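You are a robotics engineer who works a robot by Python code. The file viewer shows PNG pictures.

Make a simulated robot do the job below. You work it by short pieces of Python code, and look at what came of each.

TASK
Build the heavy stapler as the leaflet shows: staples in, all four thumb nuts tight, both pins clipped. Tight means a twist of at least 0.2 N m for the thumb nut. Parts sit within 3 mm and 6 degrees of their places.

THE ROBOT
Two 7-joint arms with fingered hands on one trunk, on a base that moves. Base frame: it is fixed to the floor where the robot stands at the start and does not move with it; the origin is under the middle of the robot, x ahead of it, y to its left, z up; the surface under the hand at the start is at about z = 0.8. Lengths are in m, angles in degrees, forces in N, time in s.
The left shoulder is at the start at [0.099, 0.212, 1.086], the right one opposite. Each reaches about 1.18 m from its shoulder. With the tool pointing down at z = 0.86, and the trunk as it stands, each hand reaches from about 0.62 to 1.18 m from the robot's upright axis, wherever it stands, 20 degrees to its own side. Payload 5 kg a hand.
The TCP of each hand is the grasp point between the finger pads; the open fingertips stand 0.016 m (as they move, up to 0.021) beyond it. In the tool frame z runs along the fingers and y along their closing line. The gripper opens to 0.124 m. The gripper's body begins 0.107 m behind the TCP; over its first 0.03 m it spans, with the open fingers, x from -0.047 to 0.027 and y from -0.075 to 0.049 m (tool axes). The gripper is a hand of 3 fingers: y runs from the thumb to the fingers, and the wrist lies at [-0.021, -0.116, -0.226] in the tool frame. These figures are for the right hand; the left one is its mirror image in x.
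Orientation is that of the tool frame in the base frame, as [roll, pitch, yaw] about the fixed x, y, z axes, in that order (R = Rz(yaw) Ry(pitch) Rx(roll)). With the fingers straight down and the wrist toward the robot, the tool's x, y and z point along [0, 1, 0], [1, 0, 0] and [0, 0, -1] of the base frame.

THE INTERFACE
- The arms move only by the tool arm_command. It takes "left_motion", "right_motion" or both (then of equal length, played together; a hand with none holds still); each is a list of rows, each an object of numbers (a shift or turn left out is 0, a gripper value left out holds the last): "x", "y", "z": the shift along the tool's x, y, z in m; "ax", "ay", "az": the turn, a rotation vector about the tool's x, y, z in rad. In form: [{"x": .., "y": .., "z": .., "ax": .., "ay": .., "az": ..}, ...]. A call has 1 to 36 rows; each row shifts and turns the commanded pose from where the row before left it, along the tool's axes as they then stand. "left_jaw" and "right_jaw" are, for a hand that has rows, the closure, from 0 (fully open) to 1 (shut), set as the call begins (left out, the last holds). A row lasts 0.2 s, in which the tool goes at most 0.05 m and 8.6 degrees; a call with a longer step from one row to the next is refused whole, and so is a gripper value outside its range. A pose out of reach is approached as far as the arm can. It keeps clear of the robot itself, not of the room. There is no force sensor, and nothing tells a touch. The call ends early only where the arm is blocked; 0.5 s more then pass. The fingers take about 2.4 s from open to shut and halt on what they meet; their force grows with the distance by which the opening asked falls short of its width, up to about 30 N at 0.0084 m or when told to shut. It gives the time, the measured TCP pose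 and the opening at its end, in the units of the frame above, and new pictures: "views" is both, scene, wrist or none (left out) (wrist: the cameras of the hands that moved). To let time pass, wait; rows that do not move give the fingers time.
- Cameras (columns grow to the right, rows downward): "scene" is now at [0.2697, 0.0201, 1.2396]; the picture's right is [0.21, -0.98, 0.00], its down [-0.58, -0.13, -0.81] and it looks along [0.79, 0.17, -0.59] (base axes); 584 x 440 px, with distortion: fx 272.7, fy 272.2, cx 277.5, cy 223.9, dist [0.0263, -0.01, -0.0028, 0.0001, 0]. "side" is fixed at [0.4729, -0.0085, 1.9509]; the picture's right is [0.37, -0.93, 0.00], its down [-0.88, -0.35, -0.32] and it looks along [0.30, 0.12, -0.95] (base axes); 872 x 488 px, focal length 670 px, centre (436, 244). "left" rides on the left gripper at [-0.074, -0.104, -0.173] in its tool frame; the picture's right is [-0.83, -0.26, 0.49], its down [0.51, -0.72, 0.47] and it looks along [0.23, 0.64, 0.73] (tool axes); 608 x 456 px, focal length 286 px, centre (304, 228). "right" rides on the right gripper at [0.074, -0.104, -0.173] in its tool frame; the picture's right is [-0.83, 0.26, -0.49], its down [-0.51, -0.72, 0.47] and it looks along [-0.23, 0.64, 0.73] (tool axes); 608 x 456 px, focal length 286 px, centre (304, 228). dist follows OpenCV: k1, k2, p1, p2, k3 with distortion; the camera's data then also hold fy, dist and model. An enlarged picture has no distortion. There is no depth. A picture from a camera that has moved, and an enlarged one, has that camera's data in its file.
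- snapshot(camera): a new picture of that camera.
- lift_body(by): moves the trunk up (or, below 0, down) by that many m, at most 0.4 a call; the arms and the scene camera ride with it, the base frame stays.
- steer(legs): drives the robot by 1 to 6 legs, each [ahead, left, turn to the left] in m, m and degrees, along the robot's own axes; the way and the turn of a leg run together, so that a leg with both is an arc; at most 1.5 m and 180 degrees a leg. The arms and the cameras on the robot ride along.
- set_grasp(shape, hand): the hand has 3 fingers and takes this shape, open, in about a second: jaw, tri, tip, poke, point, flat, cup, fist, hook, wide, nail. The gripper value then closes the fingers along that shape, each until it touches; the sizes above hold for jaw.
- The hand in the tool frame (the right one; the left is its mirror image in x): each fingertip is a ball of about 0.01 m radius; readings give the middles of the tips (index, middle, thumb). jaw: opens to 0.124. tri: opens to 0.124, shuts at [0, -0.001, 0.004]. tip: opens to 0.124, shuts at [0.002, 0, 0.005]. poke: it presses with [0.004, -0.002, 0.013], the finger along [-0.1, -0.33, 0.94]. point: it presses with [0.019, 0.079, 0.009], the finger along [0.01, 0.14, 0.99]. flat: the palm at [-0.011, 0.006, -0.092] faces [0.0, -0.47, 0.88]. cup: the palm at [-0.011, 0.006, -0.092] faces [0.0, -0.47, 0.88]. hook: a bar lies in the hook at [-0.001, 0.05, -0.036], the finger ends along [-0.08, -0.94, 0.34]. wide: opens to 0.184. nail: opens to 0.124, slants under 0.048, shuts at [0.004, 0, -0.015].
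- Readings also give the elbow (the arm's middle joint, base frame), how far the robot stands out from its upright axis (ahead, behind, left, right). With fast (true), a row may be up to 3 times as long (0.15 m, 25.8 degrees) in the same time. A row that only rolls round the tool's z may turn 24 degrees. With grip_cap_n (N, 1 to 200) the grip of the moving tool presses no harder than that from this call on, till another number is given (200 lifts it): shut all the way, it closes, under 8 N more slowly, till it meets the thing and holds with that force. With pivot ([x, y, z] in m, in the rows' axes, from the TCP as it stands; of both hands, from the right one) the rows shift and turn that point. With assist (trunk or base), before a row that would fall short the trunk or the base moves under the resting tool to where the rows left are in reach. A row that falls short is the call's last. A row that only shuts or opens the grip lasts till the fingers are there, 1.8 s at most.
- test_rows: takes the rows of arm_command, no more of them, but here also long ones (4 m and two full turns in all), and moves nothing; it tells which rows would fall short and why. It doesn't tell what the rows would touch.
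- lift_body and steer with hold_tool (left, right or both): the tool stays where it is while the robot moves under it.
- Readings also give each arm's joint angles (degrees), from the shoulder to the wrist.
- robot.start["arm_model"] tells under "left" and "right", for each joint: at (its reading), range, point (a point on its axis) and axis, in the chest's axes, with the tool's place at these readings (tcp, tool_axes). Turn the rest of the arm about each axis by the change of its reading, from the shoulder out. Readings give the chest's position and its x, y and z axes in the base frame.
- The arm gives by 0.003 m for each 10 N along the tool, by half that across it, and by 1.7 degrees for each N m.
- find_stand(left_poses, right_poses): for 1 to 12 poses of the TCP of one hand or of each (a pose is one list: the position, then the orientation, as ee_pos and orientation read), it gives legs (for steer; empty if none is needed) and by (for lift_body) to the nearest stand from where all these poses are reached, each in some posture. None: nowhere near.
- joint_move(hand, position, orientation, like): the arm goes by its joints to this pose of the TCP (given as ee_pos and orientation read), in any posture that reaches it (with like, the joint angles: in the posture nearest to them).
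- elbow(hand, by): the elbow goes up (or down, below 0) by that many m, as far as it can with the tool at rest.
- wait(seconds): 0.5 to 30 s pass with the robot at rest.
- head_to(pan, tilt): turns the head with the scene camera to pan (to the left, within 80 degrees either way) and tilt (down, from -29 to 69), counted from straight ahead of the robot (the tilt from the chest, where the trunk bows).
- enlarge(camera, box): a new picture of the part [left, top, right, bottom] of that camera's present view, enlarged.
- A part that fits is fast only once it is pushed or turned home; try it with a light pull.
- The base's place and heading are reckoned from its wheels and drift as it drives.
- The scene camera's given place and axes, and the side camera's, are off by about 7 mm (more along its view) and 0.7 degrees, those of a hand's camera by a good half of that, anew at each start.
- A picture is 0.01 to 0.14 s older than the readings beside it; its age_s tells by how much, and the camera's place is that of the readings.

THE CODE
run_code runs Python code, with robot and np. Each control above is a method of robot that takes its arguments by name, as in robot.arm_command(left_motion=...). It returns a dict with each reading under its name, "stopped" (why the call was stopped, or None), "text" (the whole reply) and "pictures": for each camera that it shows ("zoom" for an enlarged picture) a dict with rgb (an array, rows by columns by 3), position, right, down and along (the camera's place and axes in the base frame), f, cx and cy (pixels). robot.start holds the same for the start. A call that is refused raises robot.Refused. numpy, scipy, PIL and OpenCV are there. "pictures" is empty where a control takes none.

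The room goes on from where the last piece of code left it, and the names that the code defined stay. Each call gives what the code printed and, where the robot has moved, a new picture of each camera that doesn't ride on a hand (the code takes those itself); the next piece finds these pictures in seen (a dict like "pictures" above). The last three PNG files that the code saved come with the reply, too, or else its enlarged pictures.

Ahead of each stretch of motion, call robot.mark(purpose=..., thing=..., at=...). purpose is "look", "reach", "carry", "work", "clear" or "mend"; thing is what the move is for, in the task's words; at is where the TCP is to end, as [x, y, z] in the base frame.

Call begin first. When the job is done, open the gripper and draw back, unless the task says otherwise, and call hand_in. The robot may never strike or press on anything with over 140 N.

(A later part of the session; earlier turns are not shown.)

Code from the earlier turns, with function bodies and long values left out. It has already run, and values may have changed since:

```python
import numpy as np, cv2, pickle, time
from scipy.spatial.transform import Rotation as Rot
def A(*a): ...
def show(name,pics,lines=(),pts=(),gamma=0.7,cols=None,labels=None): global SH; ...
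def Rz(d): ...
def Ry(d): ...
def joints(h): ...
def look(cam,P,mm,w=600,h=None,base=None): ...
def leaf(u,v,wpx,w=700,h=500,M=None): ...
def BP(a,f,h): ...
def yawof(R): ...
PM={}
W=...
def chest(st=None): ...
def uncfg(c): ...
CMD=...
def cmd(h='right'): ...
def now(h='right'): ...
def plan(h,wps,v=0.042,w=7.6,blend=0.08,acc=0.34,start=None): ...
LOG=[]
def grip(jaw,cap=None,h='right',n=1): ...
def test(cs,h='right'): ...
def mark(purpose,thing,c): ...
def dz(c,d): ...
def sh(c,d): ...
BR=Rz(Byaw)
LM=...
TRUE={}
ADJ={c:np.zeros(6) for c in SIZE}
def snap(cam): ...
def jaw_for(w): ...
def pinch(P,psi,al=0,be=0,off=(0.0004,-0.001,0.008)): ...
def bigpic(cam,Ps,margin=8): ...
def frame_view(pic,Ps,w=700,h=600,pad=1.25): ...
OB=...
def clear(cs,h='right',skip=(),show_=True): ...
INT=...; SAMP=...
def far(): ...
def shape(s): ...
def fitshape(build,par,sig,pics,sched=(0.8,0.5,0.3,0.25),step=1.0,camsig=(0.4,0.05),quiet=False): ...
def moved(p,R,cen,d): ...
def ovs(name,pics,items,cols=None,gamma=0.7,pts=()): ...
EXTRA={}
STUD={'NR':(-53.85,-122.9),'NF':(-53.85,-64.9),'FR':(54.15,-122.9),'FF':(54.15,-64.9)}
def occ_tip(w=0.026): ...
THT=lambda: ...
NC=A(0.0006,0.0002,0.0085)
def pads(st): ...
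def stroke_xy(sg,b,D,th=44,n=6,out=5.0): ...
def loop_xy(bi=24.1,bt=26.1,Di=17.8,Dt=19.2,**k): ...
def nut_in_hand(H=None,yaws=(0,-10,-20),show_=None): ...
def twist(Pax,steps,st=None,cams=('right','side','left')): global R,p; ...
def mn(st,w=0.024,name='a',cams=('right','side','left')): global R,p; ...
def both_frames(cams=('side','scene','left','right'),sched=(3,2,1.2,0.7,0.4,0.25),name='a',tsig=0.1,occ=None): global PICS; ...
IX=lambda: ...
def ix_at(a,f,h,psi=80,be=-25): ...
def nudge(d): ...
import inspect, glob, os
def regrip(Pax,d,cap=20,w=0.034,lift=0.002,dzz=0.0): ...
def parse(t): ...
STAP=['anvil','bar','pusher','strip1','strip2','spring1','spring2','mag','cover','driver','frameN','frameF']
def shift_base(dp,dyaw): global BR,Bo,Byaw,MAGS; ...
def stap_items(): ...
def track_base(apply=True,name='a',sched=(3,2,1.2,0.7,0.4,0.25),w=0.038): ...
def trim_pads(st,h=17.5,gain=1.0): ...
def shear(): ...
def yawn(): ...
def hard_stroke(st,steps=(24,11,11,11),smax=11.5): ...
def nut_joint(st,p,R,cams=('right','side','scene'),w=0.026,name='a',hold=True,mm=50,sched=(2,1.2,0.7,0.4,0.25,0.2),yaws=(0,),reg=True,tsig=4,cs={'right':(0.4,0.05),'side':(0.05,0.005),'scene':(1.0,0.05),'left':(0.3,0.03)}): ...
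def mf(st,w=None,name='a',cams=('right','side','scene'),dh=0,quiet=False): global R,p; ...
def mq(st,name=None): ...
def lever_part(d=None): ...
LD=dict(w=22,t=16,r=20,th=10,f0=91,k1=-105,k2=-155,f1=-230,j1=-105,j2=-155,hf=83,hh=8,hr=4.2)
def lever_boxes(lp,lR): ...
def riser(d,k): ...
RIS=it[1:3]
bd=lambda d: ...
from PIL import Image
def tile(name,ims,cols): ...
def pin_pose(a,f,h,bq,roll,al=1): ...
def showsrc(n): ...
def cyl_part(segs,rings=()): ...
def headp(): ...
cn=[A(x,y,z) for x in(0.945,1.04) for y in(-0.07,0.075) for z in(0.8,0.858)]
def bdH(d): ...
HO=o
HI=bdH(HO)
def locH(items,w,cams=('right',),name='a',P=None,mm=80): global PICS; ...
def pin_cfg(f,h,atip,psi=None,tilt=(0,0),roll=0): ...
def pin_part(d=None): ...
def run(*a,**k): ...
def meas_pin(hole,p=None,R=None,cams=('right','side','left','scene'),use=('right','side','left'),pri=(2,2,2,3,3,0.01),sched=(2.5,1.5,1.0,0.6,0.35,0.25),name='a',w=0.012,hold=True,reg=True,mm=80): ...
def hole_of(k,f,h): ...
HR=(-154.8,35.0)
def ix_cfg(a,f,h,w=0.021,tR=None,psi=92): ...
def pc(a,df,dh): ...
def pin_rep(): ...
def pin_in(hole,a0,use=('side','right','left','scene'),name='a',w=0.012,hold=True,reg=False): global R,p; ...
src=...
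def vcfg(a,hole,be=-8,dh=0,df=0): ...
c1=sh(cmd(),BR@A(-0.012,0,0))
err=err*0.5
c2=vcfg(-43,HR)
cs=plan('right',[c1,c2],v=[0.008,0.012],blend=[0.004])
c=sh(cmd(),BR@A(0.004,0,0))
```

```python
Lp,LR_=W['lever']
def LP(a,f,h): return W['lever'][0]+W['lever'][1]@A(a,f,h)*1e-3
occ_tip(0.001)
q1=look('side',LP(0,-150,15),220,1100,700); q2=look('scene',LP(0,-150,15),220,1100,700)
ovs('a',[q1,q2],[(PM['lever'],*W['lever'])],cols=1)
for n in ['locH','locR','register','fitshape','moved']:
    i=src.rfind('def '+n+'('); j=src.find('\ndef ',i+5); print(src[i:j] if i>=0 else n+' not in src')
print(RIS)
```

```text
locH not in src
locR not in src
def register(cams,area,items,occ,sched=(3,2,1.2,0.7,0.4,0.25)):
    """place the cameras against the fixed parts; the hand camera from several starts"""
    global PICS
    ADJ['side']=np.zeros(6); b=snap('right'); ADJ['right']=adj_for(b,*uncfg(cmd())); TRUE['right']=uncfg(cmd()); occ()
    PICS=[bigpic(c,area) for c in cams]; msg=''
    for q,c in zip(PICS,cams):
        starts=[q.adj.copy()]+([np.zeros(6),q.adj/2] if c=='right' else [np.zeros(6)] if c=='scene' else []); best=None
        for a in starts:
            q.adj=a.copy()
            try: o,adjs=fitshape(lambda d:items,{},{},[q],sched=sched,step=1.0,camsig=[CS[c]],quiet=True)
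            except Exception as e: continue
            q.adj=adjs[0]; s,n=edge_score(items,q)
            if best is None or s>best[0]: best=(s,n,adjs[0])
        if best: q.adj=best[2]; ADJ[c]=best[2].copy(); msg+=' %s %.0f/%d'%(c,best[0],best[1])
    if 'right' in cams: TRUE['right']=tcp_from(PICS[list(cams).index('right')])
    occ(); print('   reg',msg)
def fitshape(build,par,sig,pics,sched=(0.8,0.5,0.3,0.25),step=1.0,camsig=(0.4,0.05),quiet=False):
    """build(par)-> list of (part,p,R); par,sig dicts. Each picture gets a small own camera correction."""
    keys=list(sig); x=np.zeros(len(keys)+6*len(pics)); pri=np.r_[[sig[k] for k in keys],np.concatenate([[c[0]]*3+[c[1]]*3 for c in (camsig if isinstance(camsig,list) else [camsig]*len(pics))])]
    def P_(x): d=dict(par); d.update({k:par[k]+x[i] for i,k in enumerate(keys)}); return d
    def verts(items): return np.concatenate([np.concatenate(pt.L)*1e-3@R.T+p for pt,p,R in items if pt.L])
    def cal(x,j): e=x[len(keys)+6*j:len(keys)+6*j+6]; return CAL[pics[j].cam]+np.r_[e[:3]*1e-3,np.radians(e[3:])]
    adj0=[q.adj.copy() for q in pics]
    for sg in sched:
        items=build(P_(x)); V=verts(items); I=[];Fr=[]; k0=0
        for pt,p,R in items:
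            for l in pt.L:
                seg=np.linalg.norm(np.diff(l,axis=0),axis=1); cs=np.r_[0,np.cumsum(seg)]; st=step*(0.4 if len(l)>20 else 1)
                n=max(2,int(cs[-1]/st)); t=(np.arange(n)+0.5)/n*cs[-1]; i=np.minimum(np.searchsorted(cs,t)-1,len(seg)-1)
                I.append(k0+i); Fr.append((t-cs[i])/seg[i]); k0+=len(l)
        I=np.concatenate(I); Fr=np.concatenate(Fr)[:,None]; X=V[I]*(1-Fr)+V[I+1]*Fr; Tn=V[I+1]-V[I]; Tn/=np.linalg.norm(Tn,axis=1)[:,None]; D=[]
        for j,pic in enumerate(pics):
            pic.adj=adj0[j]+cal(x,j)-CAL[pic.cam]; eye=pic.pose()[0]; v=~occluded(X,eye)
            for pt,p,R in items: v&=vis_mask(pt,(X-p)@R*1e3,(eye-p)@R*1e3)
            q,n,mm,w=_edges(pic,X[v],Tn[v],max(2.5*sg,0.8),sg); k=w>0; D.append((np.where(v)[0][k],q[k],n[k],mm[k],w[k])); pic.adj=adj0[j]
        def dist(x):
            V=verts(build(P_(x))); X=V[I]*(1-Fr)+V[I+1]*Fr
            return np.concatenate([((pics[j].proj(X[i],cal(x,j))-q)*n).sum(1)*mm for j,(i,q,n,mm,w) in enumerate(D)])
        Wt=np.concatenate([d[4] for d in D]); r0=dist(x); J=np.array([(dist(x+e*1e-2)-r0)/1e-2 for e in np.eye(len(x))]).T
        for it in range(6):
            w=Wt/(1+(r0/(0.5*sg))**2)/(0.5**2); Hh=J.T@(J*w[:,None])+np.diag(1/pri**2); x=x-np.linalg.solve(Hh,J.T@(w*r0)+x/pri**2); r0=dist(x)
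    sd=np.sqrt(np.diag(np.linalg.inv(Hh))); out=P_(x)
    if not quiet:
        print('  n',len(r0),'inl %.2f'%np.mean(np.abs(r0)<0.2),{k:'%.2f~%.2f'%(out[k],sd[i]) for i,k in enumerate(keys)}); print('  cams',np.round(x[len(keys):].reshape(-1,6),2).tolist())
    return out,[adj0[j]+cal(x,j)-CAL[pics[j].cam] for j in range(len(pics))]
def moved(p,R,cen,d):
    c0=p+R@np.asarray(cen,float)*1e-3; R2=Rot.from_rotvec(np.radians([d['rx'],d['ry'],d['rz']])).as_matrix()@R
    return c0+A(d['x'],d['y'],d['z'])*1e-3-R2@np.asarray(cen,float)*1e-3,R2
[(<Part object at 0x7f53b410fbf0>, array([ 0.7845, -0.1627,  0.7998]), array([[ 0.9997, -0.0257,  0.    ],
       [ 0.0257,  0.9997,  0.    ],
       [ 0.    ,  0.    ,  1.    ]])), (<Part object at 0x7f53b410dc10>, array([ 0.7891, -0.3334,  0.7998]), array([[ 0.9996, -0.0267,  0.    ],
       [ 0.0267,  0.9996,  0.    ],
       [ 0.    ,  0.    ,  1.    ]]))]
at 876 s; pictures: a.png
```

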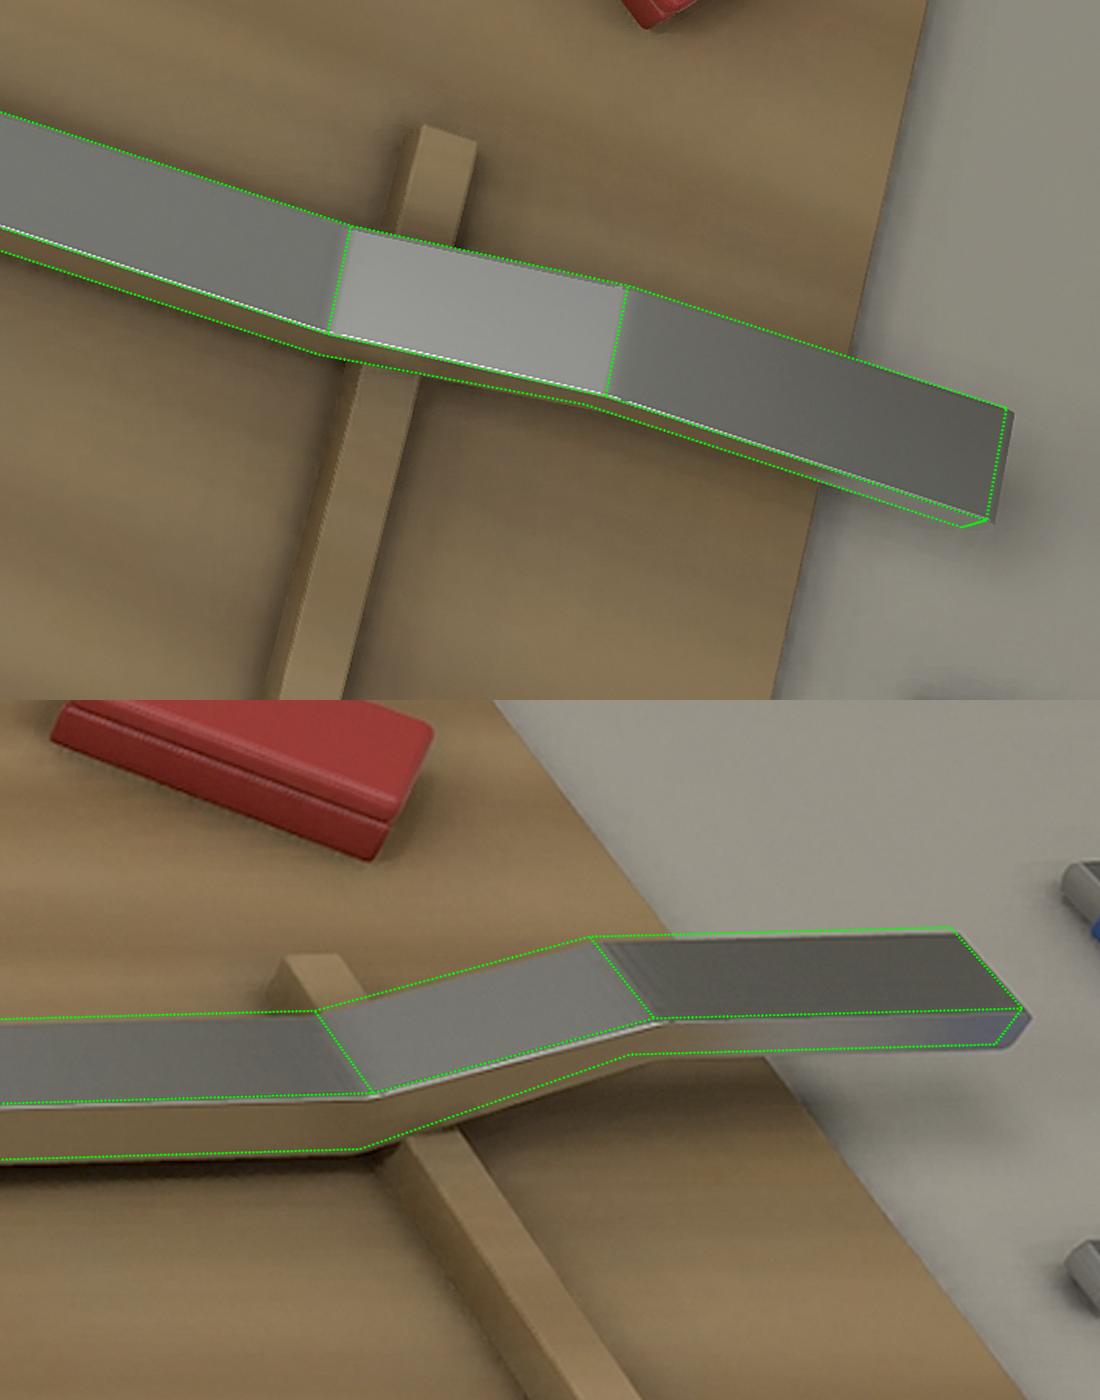

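```python
LD['f1']=-232.5; PM['lever']=lever_part()
GL=A(0,-122,18.0)
def lev_grasp(p,R,al=1.5,be=-20):
    ps=yawof(R); return pinch(p+R@GL*1e-3,ps,al,be,off=NC)
cg=lev_grasp(*W['lever']); ch=dz(cg,0.04); print(cg)
LSEAT=lambda dh=0,df=0,da=0:(BP(da,83.1-LD['hf']+df,78.2-LD['hh']+dh),BR)
cp=lev_grasp(*LSEAT()); print(cp)
c0=cmd(); c1=sh(c0,BR@A(-0.012,0,0.004)); c2=dz(c1,0.07); c2[3]-=10; c2[1]-=0.03
c3=(c2+ch)/2; c3[2]=0.96
cs=plan('right',[c1,c2,c3,ch],v=[0.01,0.03,0.045,0.035],blend=[0.006,0.04,0.1]); print(len(cs)); clear(cs[1:]); test(cs)
cs2=plan('right',[dz(cg,0.11),dz(cp,0.06),cp],start=cg,v=[0.03,0.04,0.02],blend=[0.05,0.02]); clear(cs2)
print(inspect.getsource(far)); showsrc('tipclear'); showsrc('occ_tip'); showsrc('settle'); showsrc('sync')
```

```text
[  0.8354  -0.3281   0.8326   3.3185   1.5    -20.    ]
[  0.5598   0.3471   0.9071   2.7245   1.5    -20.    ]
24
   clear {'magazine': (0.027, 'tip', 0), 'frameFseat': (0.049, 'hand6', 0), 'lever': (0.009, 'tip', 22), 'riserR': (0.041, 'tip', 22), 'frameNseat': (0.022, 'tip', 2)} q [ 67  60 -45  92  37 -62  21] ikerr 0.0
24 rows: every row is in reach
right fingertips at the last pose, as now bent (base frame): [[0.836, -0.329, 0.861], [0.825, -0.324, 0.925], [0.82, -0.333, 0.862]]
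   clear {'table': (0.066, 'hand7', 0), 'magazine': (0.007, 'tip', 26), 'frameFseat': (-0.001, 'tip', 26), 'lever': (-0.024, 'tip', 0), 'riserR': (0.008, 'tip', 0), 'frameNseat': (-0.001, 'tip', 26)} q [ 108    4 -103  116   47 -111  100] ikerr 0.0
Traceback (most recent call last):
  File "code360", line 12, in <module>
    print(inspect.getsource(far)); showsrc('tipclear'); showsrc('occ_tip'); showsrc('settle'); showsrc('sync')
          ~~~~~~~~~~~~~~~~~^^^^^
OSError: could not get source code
at 878 s; pictures: scene, side
```

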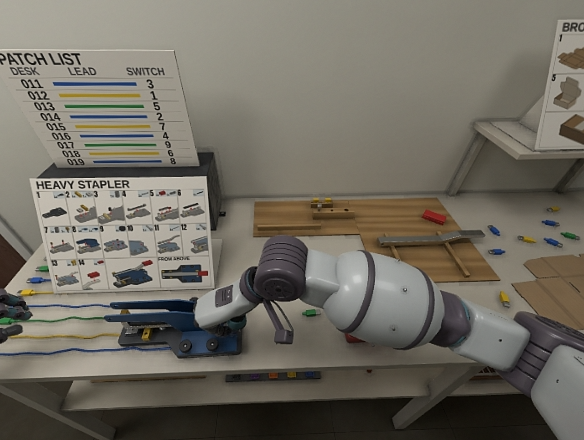

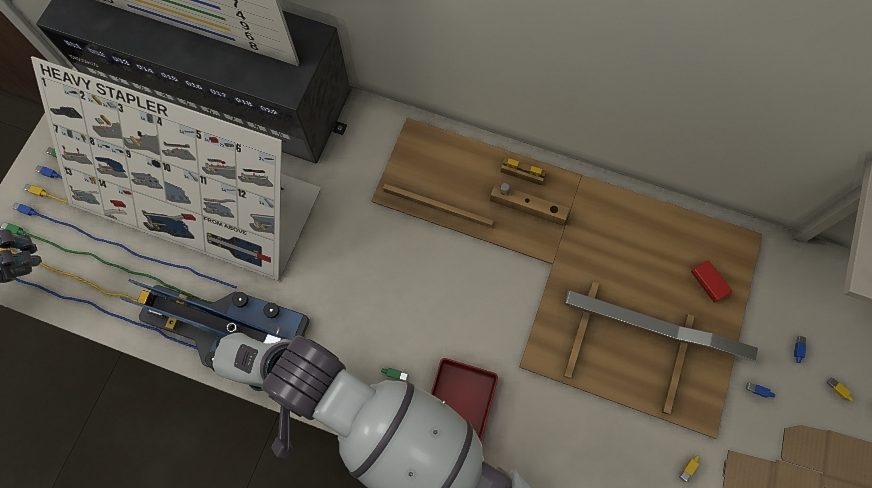

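```python
print(chest()[0], joints('right'))
for be in(-20,-15,-10):
    cg=lev_grasp(*W['lever'],be=be); cp=lev_grasp(*LSEAT(),be=be)
    r=test([c1,c2,c3,dz(cg,0.04),cg,dz(cg,0.11),dz(cp,0.06),cp]); 
    cs2=plan('right',[c1,c2,c3,cg,dz(cg,0.11),dz(cp,0.06),cp],v=0.04); clear(cs2,skip=('lever','riserR','magazine'))
cpin=pinch(BP(-30,83.1,78.2),92.7,1,-35,off=NC); cpin0=pinch(BP(-75,83.1,78.2),92.7,1,-35,off=NC)
test([c1,c2,dz(cpin0,0.03),cpin0,cpin]); clear(plan('right',[c1,c2,dz(cpin0,0.03),cpin0,cpin],v=0.04));
```

```text
[0.0808 0.1986 1.2706] [ 70.6  31.  -67.9 123.1  58.  -66.8 -14.9]
8 rows: every row is in reach
right fingertips at the last pose, as now bent (base frame): [[0.565, 0.349, 0.903], [0.555, 0.353, 0.967], [0.55, 0.344, 0.904]]
   clear {'table': (0.077, 'hand7', 19), 'frameFseat': (-0.001, 'tip', 42), 'riserF': (0.062, 'tip', 16), 'frameNseat': (-0.001, 'tip', 42)} q [ 107    5 -102  116   46 -111  100] ikerr 0.0
8 rows: every row is in reach
right fingertips at the last pose, as now bent (base frame): [[0.565, 0.348, 0.903], [0.555, 0.347, 0.968], [0.55, 0.344, 0.904]]
   clear {'table': (0.078, 'hand7', 19), 'frameFseat': (-0.001, 'tip', 42), 'riserF': (0.062, 'tip', 16), 'frameNseat': (-0.001, 'tip', 42)} q [ 102    8  -98  118   41 -111   98] ikerr 0.0
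8 rows: every row is in reach
right fingertips at the last pose, as now bent (base frame): [[0.565, 0.348, 0.904], [0.555, 0.341, 0.968], [0.55, 0.344, 0.904]]
   clear {'table': (0.079, 'hand7', 19), 'frameFseat': (-0.001, 'tip', 42), 'riserF': (0.062, 'tip', 16), 'frameNseat': (-0.001, 'tip', 42)} q [  97   11  -93  121   35 -111   95] ikerr 0.0
5 rows: every row is in reach
right fingertips at the last pose, as now bent (base frame): [[0.518, 0.55, 0.894], [0.497, 0.538, 0.954], [0.522, 0.534, 0.896]]
   clear {'tray': (0.065, 'elbow', 10), 'magazine': (0.01, 'tip', 12), 'frameFseat': (0.028, 'tip', 12), 'frameNseat': (0.001, 'tip', 12)} q [ 77   3 -83 114  20 -73  -1] ikerr 0.0
at 882 s; pictures: scene, side
```

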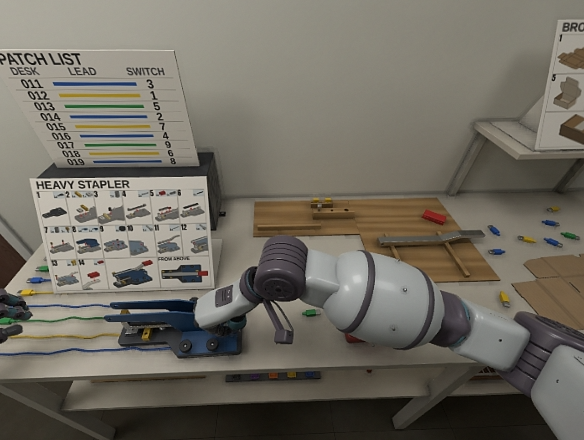

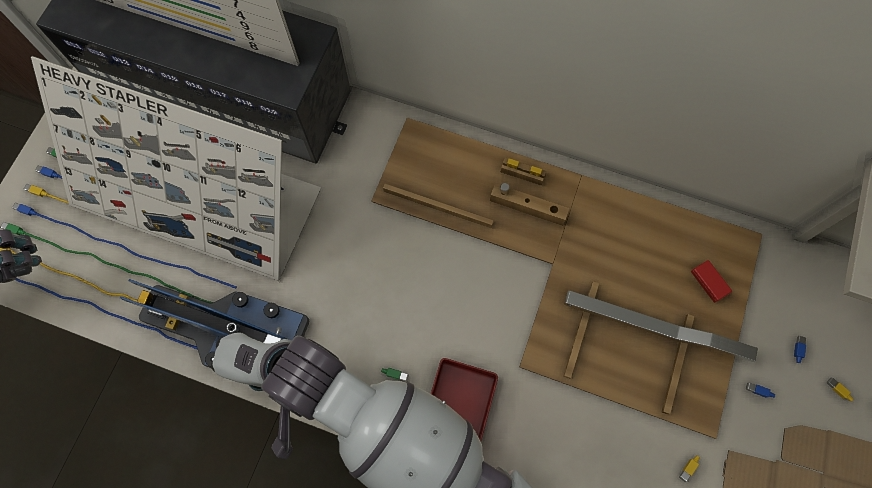

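```python
def lev_grasp(p,R,al=1.5,be=-17):
    return pinch(p+R@GL*1e-3,yawof(R),al,be,off=NC)
cg=lev_grasp(*W['lever']); ch=dz(cg,0.045)
far()
c0=cmd(); c1=sh(c0,BR@A(-0.012,0,0.004)); c2=dz(c1,0.07); c2[3]-=10; c2[1]-=0.03
c3=(c2+ch)/2; c3[2]=0.96
mark('reach','lever',cg)
cs=plan('right',[c1,c2,c3,ch],v=[0.01,0.03,0.045,0.035],blend=[0.006,0.04,0.1])
run(right=cs,rj=jaw_for(0.02),cap=200)
shape('tri')
o=track_base(apply=False,name='b',w=0.1)
```

```text
STOPPED: stopped in row 21 (right hand): the arm was blocked; the commanded pose is now the measured one
t: 888.2
left_ee_pos: [0.5213, 0.7313, 0.8972]
left_orientation: [134.8, 0.1, 48.1]
left_gripper_width: 0.0188
left_shape: jaw
left_fingertips: [[-0.0083, 0.0185, 0.0053], [0.0148, 0.0197, 0.0055], [0.0001, -0.0198, 0.004]]
left_joint angles: [14.8, 23.8, 49.1, 101.9, 104.4, -85.3, -67.2]
left_elbow: [0.0429, 0.6289, 0.8436]
right_ee_pos: [0.7932, -0.1894, 0.8263]
right_orientation: [-156.8, 10.3, 114.9]
right_gripper_width: 0.0191
right_shape: tip
right_fingertips: [[0.003, 0.0133, 0.0028], [-0.0127, -0.0044, -0.0564], [0.0, -0.0188, 0.0031]]
right_joint angles: [77.2, 50.2, -56.6, 86.6, 55.8
right at [ 0.7971 -0.1903  0.8247] [ 20.3 -22.7 -11.4] err mm/deg [-38.3 138.2 -53.   17.  -24.2   5.6] w 0.0191 q [ 77  50 -57  87  56 -78   4] elb [ 0.37 -0.36  1.08] t 888.2
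Traceback (most recent call last):
  File "code363", line 9, in <module>
    run(right=cs,rj=jaw_for(0.02),cap=200)
    ~~~^^^^^^^^^^^^^^^^^^^^^^^^^^^^^^^^^^^
RuntimeError: stopped
at 888 s; pictures: scene, side
```

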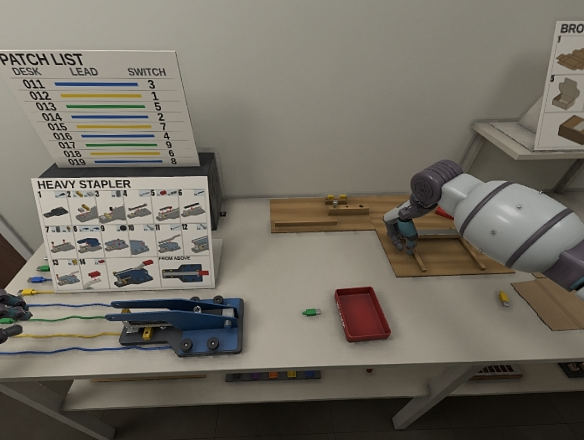

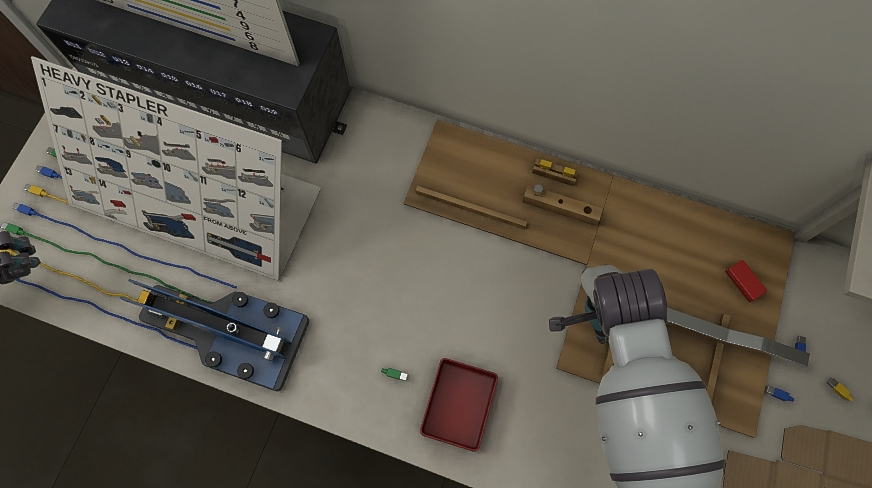

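```python
print(LOG[-1])
print('cs0',cs[0],'c0',c0,'cs20',cs[20]); print('cmd',cmd(),'now',now())
occ_tip(0.02)
show('a',[look('side',A(0.88,-0.25,0.8),700,1400,1000)])
show('b',[look('scene',A(0.80,-0.2,0.82),200,800,700),look('right',A(0.80,-0.19,0.815),160,800,700)])
```

```text
t: 888.2
left_ee_pos: [0.5213, 0.7313, 0.8972]
left_orientation: [134.8, 0.1, 48.1]
left_gripper_width: 0.0188
left_shape: jaw
left_fingertips: [[-0.0083, 0.0185, 0.0053], [0.0148, 0.0197, 0.0055], [0.0001, -0.0198, 0.004]]
left_joint angles: [14.8, 23.8, 49.1, 101.9, 104.4, -85.3, -67.2]
left_elbow: [0.0429, 0.6289, 0.8436]
right_ee_pos: [0.7932, -0.1894, 0.8263]
right_orientation: [-156.8, 10.3, 114.9]
right_gripper_width: 0.0191
right_shape: tip
right_fingertips: [[0.003, 0.0133, 0.0028], [-0.0127, -0.0044, -0.0564], [0.0, -0.0188, 0.0031]]
right_joint angles: [77.2, 50.2, -56.6, 86.6, 55.8, -78.4, 4.2]
right_elbow: [0.3694, -0.3631, 1.081]
right joints allow a turn about the tool's z of: [180.0, -110.0]
trunk travel left (down, up): [-0.459, 0.104]
robot x, y, heading: [0.0334, 0.1953, 0.2]
stands out: [0.85, 0.26, 0.779, 0.652]
chest position: [0.0732, 0.1981, 1.2742]
chest axes: [[0.909, -0.0003, -0.4168], [-0.0002, 1.0, -0.0012], [0.4168, 0.0012, 0.909]]
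head pan, tilt: [0.1, 42.0]
stopped in row 21 (right hand): the arm was blocked; the commanded pose is now the measured one
cs0 [  0.4975   0.2854   0.8703  92.1916   0.9864 -33.9212] c0 [  0.5034   0.2857   0.8683  92.1916   0.9864 -33.9212] cs20 [  0.8062  -0.2789   0.8917  10.0235   1.4563 -18.4385]
cmd [  0.7971  -0.1903   0.8247  20.3312 -22.7177 -11.4182] now [  0.7971  -0.1903   0.8247  20.3312 -22.7177 -11.4182]
at 888 s; pictures: a.png, b.png
```

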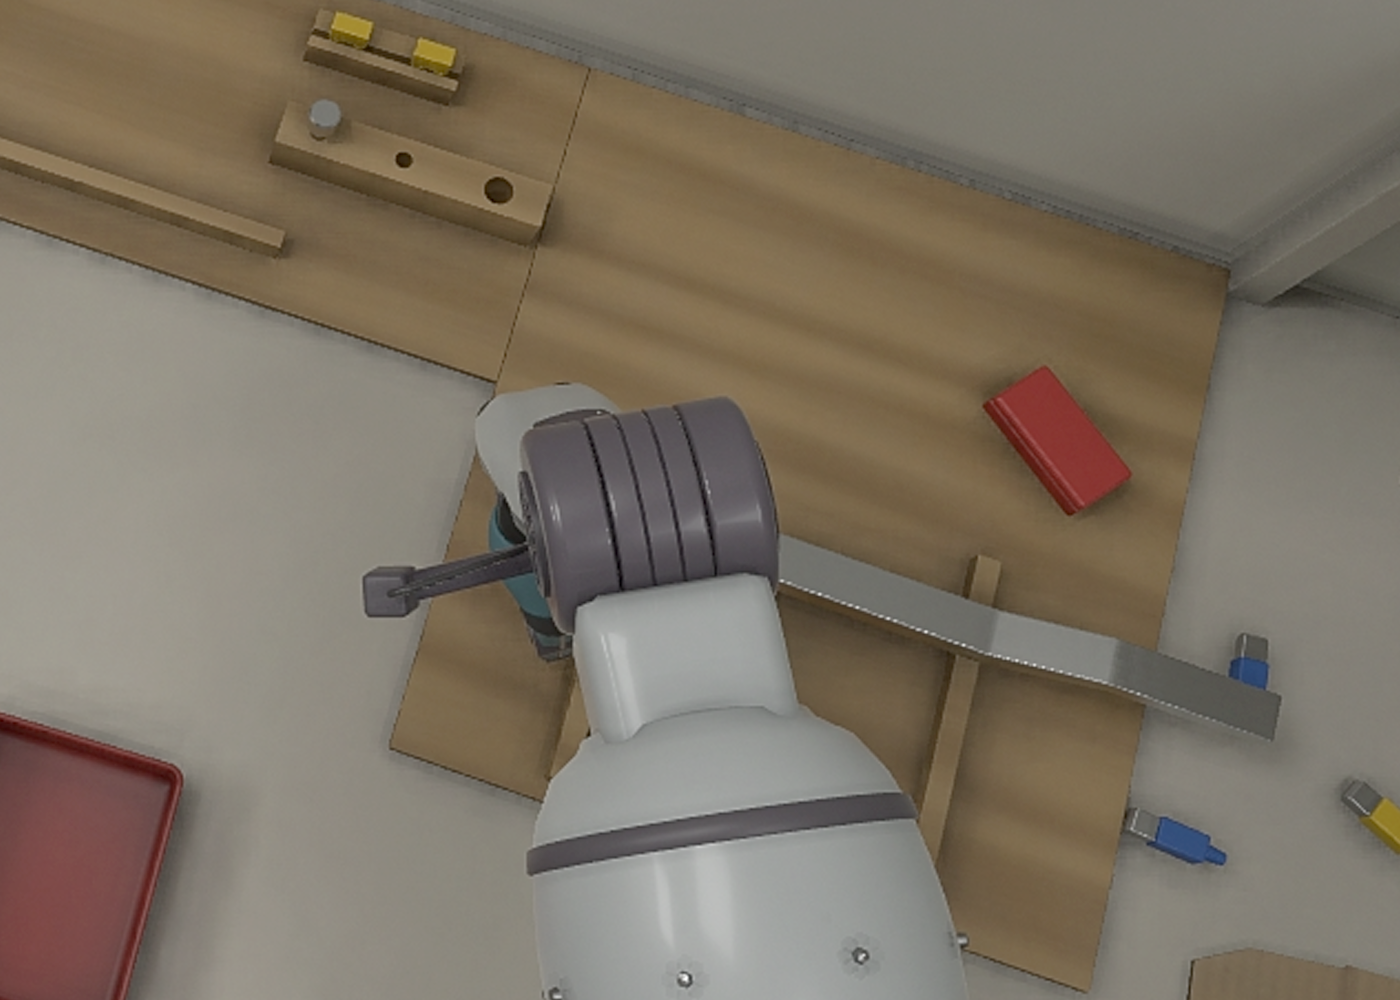

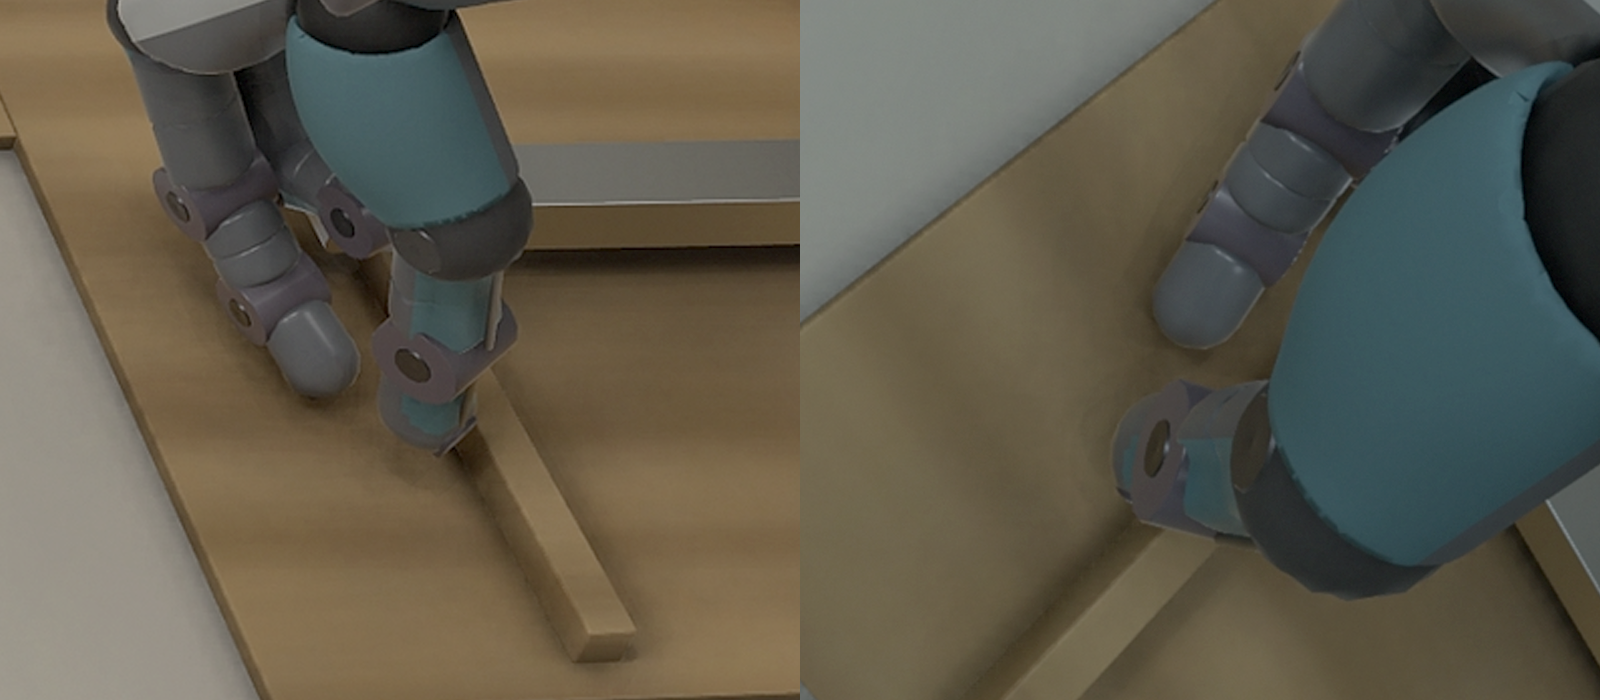

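```python
lib='''
def mismatch(h='right'):
    p,R=uncfg(cmd(h)); q,S=uncfg(now(h)); return np.linalg.norm(p-q)*1e3,np.degrees(Rot.from_matrix(R@S.T).magnitude())
if far.__name__=='far': _far0=far
def far_guarded():
    keep=CMD['right']; _far0(); d,a=mismatch()
    if d>8 or a>2:
        print('far(): estimate off by %.1f mm %.1f deg, dropped'%(d,a)); CMD['right']=keep; INT['right']=keep; SAMP.clear()
far=far_guarded
if run.__name__=='run': _run0=run
def run_guarded(right=None,left=None,**kw):
    for h,c in(('right',right),('left',left)):
        if c is not None:
            d,a=mismatch(h)
            if d>12 or a>3.5: raise RuntimeError('pose bookkeeping off by %.1f mm %.1f deg'%(d,a))
    return _run0(right=right,left=left,**kw)
run=run_guarded
'''
open('mylib18.py','w').write(lib); exec(lib); print(mismatch(),len(SAMP))
ADJ['side']=np.zeros(6)
b=snap('side'); s0=robot.start['pictures']['side']['rgb']
import cv2
def onz(uv,z):
    o,d=b.ray(np.array(uv,float)); return o+d*(z-o[2])/d[2]
old=[(407,118),(372,201),(761,234),(717,437),(520,367)]; new=[(438,120),(404,204),(795,228),(755,436),(557,368)]
P0=np.array([onz(u,0.7998) for u in old]); P1=np.array([onz(u,0.7998) for u in new]); print(np.round(P0,3),np.round((P1-P0)*1e3))
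Image.fromarray(np.r_[cv2.resize(s0[90:470,350:872],None,fx=2.4,fy=2.4,interpolation=cv2.INTER_CUBIC),cv2.resize(b.rgb[90:470,350:872],None,fx=2.4,fy=2.4,interpolation=cv2.INTER_CUBIC)]).save('a.png')
o=track_base(apply=False,name='b',w=0.02)
```

```text
(np.float64(0.0), np.float64(0.0)) 5
[[ 1.055  0.275  0.8  ]
 [ 0.872  0.269  0.8  ]
 [ 1.074 -0.414  0.8  ]
 [ 0.697 -0.426  0.8  ]
 [ 0.685 -0.086  0.8  ]] [[ 18. -57.   0.]
 [ 16. -57.   0.]
 [ 34. -55.   0.]
 [ 25. -58.   0.]
 [ 22. -59.   0.]]
  n 2263 inl 0.79 {'x': '0.13~0.03', 'y': '-0.01~0.04', 'r': '0.08~0.01'}
  cams [[-0.0, 0.0, 0.0, 0.0, 0.0, -0.0]]
   score (np.float32(1136.5854), np.int64(1433))
at 888 s; pictures: a.png, b.png
```

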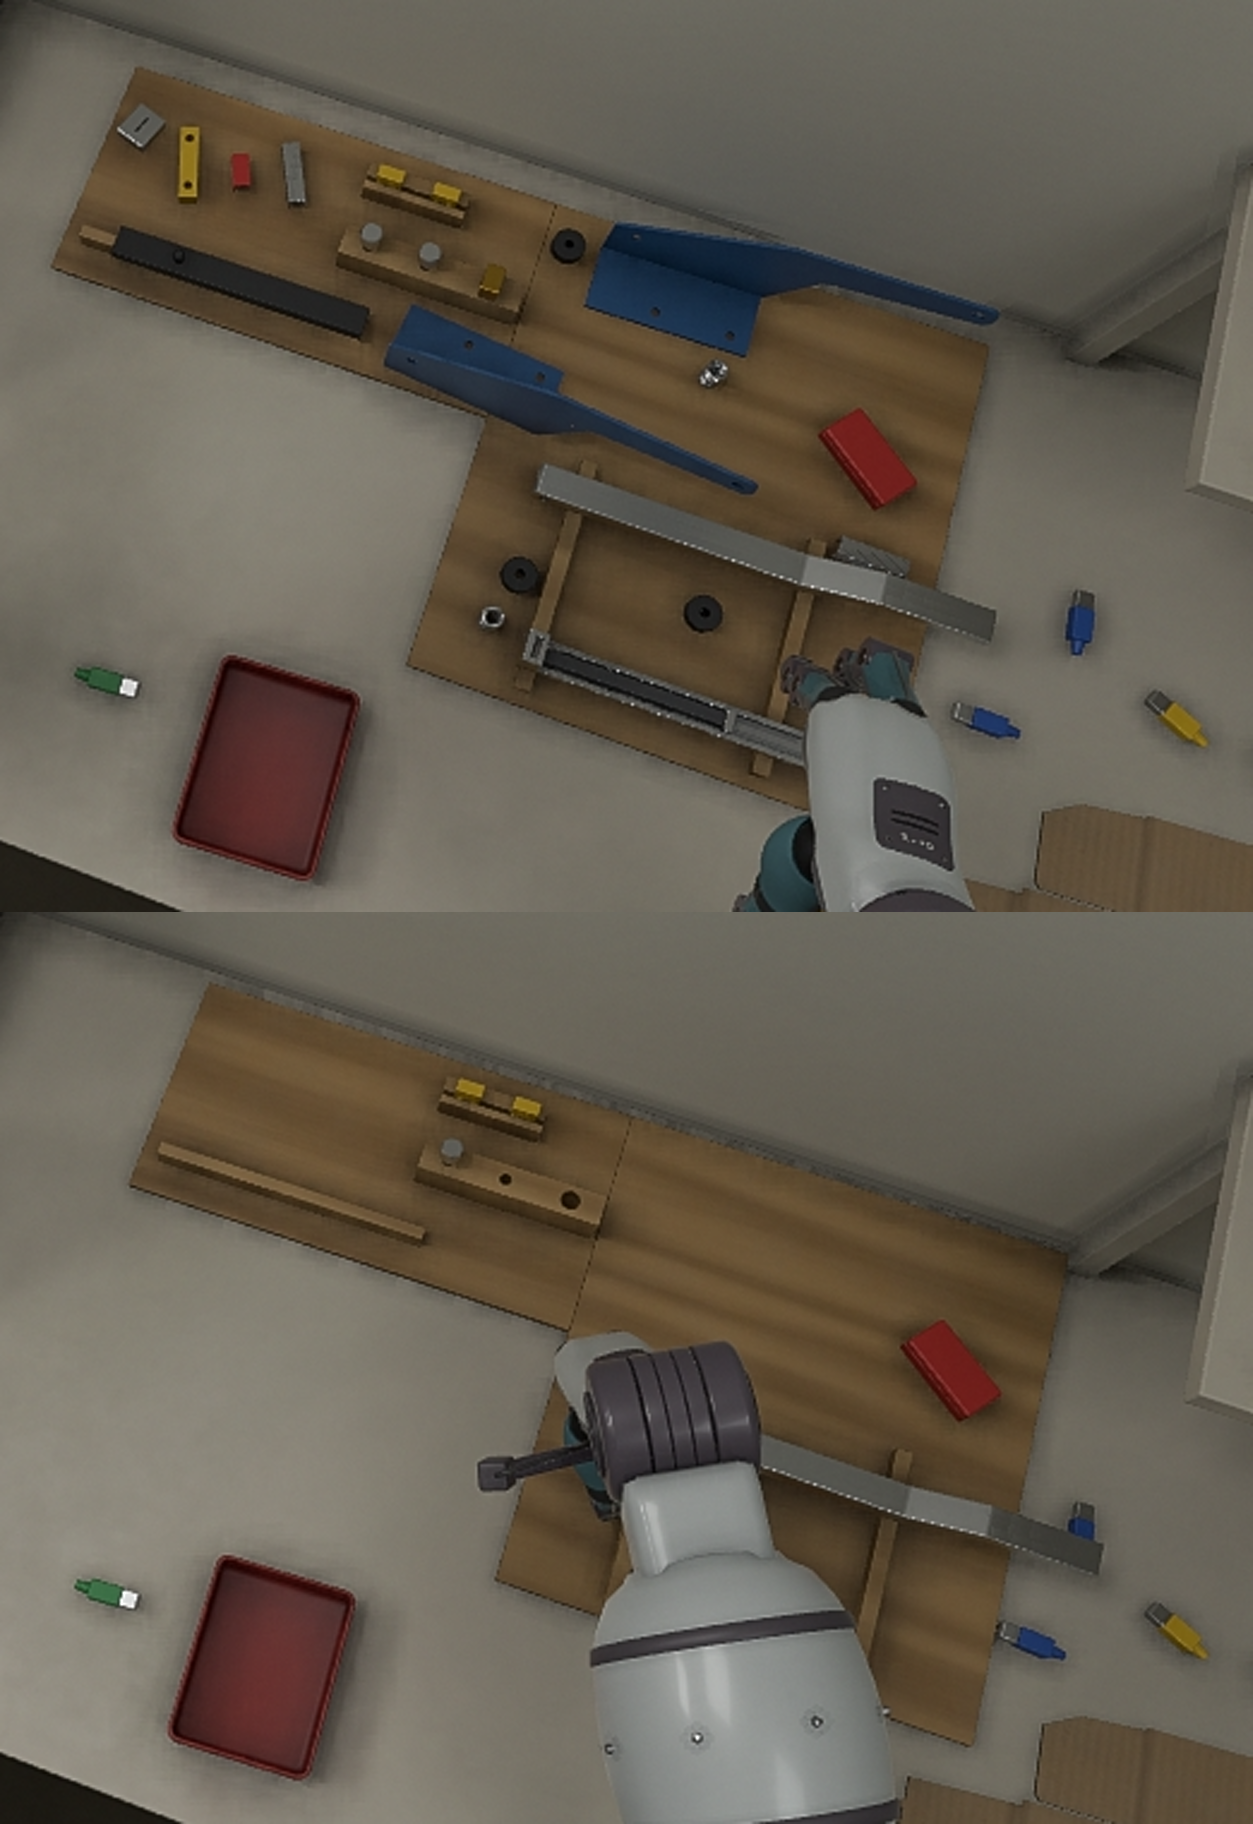

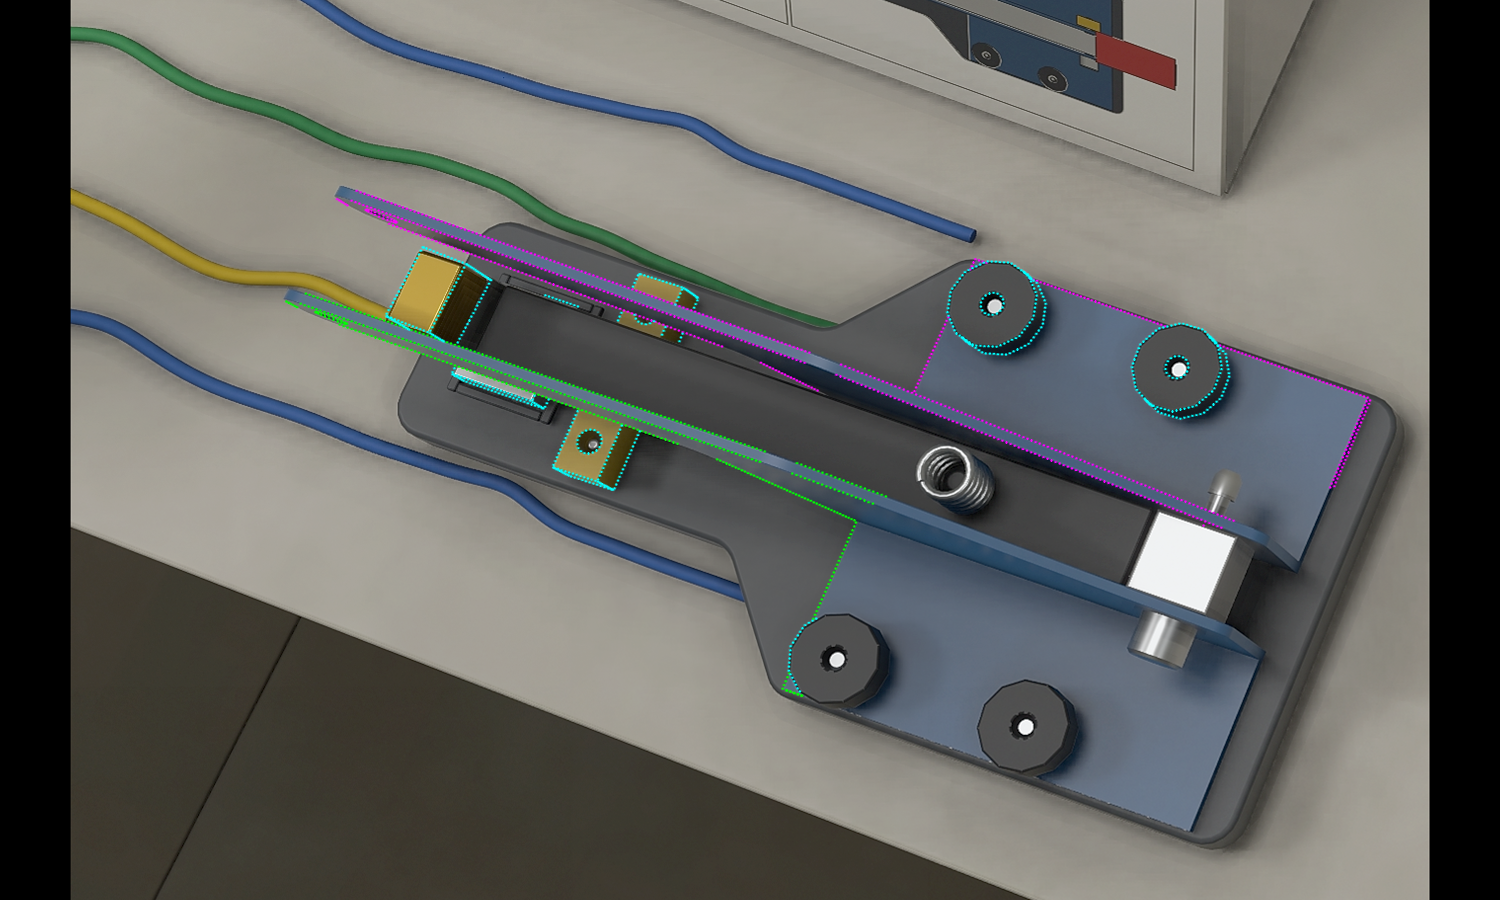

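```python
SAMP.clear(); INT['right']=CMD['right']; TRUE['right']=uncfg(cmd()); ADJ['right']=np.zeros(6); occ_tip(0.02)
print(len(HI),[ (np.round(p,4).tolist(),round(yawof(R),1)) for _,p,R in HI]); print(HO); print(np.round(cn,3)); print({k:(np.round(v[0],3).tolist(),np.round(v[2],3).tolist()) for k,v in OB.items()}); print(list(LM)); print(list(EXTRA))
KIT0=[it for it in HI[:-1]]+list(RIS); KC=A(0.93,-0.12,0.8)
def kit_tf(d,p,R=np.eye(3)):
    Q=Rz(d['r']); return KC+A(d['x'],d['y'],0)*1e-3+Q@(np.asarray(p)-KC),Q@R
def kit_items(d): return [(a,*kit_tf(d,p,R)) for a,p,R in KIT0]
KA=[A(x,y,z) for x in(0.70,1.08) for y in(-0.45,0.08) for z in(0.8,0.85)]
ADJ['side']=np.zeros(6); q=bigpic('side',KA)
KD,_=fitshape(kit_items,dict(x=24.,y=-57.,r=1.1),dict(x=4,y=4,r=1),[q],sched=(4,3,2,1.2,0.7,0.4),step=1.0,camsig=[(0.01,0.001)])
Lp0,LR0=W['lever']
bd=lambda d:[(PM['lever'],*moved(Lp0,LR0,(0,-122,0),dict(d,ry=0)))]
q2=bigpic('scene',[A(x,y,z) for x in(0.8,0.9) for y in(-0.55,-0.2) for z in(0.8,0.85)])
o,ad=fitshape(bd,dict(x=28.,y=-88.,z=3.,rx=-1.6,rz=0.),dict(x=6,y=6,z=2,rx=1,rz=2),[q],sched=(8,5,3,2,1.2,0.7,0.4),step=1.0,camsig=[(0.01,0.001)])
ovs('a',[frame_view(q,KA,1500,1000,1.0)],kit_items(KD)+bd(o)); ovs('b',[q2],kit_items(KD)+bd(o))
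```

```text
7 [([0.9638, 0.0678, 0.7998], np.float64(1.5)), ([1.0248, 0.0691, 0.7998], np.float64(1.5)), ([1.0248, 0.0691, 0.7998], np.float64(1.5)), ([1.0261, 0.0514, 0.8324], np.float64(1.9)), ([1.0273, 0.0074, 0.8324], np.float64(1.7)), ([0.9643, 0.0479, 0.8559], np.float64(0.0)), ([0.9656, 0.0028, 0.8559], np.float64(0.0))]
{'r': np.float64(1.5192634979309811), 'px': np.float64(963.814721129206), 'py': np.float64(67.83088216965257), 'pw': np.float64(12.03781312810574), 'pl': np.float64(134.99999999985712), 'ph': np.float64(29.951565033852923), 'cx': np.float64(1024.8473790302212), 'cy': np.float64(69.13539949106318), 'cs': np.float64(4.9157758500775595), 'cw': np.float64(10.815413087901717), 'cl': np.float64(79.93783472232592), 'ch': np.float64(20.66100093577556), 'kw': np.float64(5.103906009287074), 'kl': np.float64(9.868981206607643), 'kh': np.float64(11.656682153386454), 'kz': np.float64(832.3779383658141), 'k1x': np.float64(1026.0796508730307), 'k1y': np.float64(51.42416635262853), 'k1r': np.float64(1.9040722391640135), 'k2x': np.float64(1027.2798804046088), 'k2y': np.float64(7.403237035228643), 'k2r': np.float64(1.738355956367109), 'p1x': np.float64(964.3337384030247), 'p1y': np.float64(47.8987232423137), 'p2x': np.float64(965.6056431976752), 'p2y': np.float64(2.763705437868093), 'pz': np.float64(855.8748814866454)}
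[[ 0.945 -0.07   0.8  ]
 [ 0.945 -0.07   0.858]
 [ 0.945  0.075  0.8  ]
 [ 0.945  0.075  0.858]
 [ 1.04  -0.07   0.8  ]
 [ 1.04  -0.07   0.858]
 [ 1.04   0.075  0.8  ]
 [ 1.04   0.075  0.858]]
{'leaflet': ([0.742, 0.577, 0.927], [0.212, 0.152, 0.004]), 'wall': ([1.19, 0.05, 1.2], [0.1, 2.0, 1.0]), 'switch': ([0.997, 0.63, 0.897], [0.097, 0.231, 0.1]), 'table': ([0.965, 0.2, 0.695], [0.5, 2.0, 0.1]), 'tray': ([0.591, -0.015, 0.816], [0.066, 0.053, 0.02]), 'magazine': ([0.557, 0.418, 0.857], [0.012, 0.12, 0.023]), 'frameFseat': ([0.57, 0.424, 0.856], [0.003, 0.136, 0.045]), 'lever': ([0.833, -0.278, 0.826], [0.012, 0.162, 0.019]), 'riserF': ([0.785, -0.163, 0.806], [0.088, 0.006, 0.006]), 'riserR': ([0.789, -0.333, 0.806], [0.088, 0.006, 0.006]), 'frameNseat': ([0.543, 0.423, 0.856], [0.003, 0.136, 0.045])}
['post', 'sprpin', 'barpF', 'barpN', 'studFF', 'studFR', 'studNF', 'studNR', 'pin1', 'bar', 'anvil', 'magF', 'magR', 'driver']
['pinholder', 'clips', 'wall', 'pin1', 'nutB', 'nutC', 'nutA', 'nutD']
  n 1590 inl 0.73 {'x': '21.90~0.04', 'y': '-56.74~0.04', 'r': '0.64~0.01'}
  cams [[0.0, 0.0, 0.0, -0.0, -0.0, 0.0]]
  n 668 inl 0.94 {'x': '24.38~0.46', 'y': '-80.03~0.59', 'z': '3.75~1.36', 'rx': '-1.94~0.81', 'rz': '-2.23~0.27'}
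  cams [[0.0, 0.0, 0.0, 0.0, 0.0, -0.0]]
at 888 s; pictures: a.png, b.png
```

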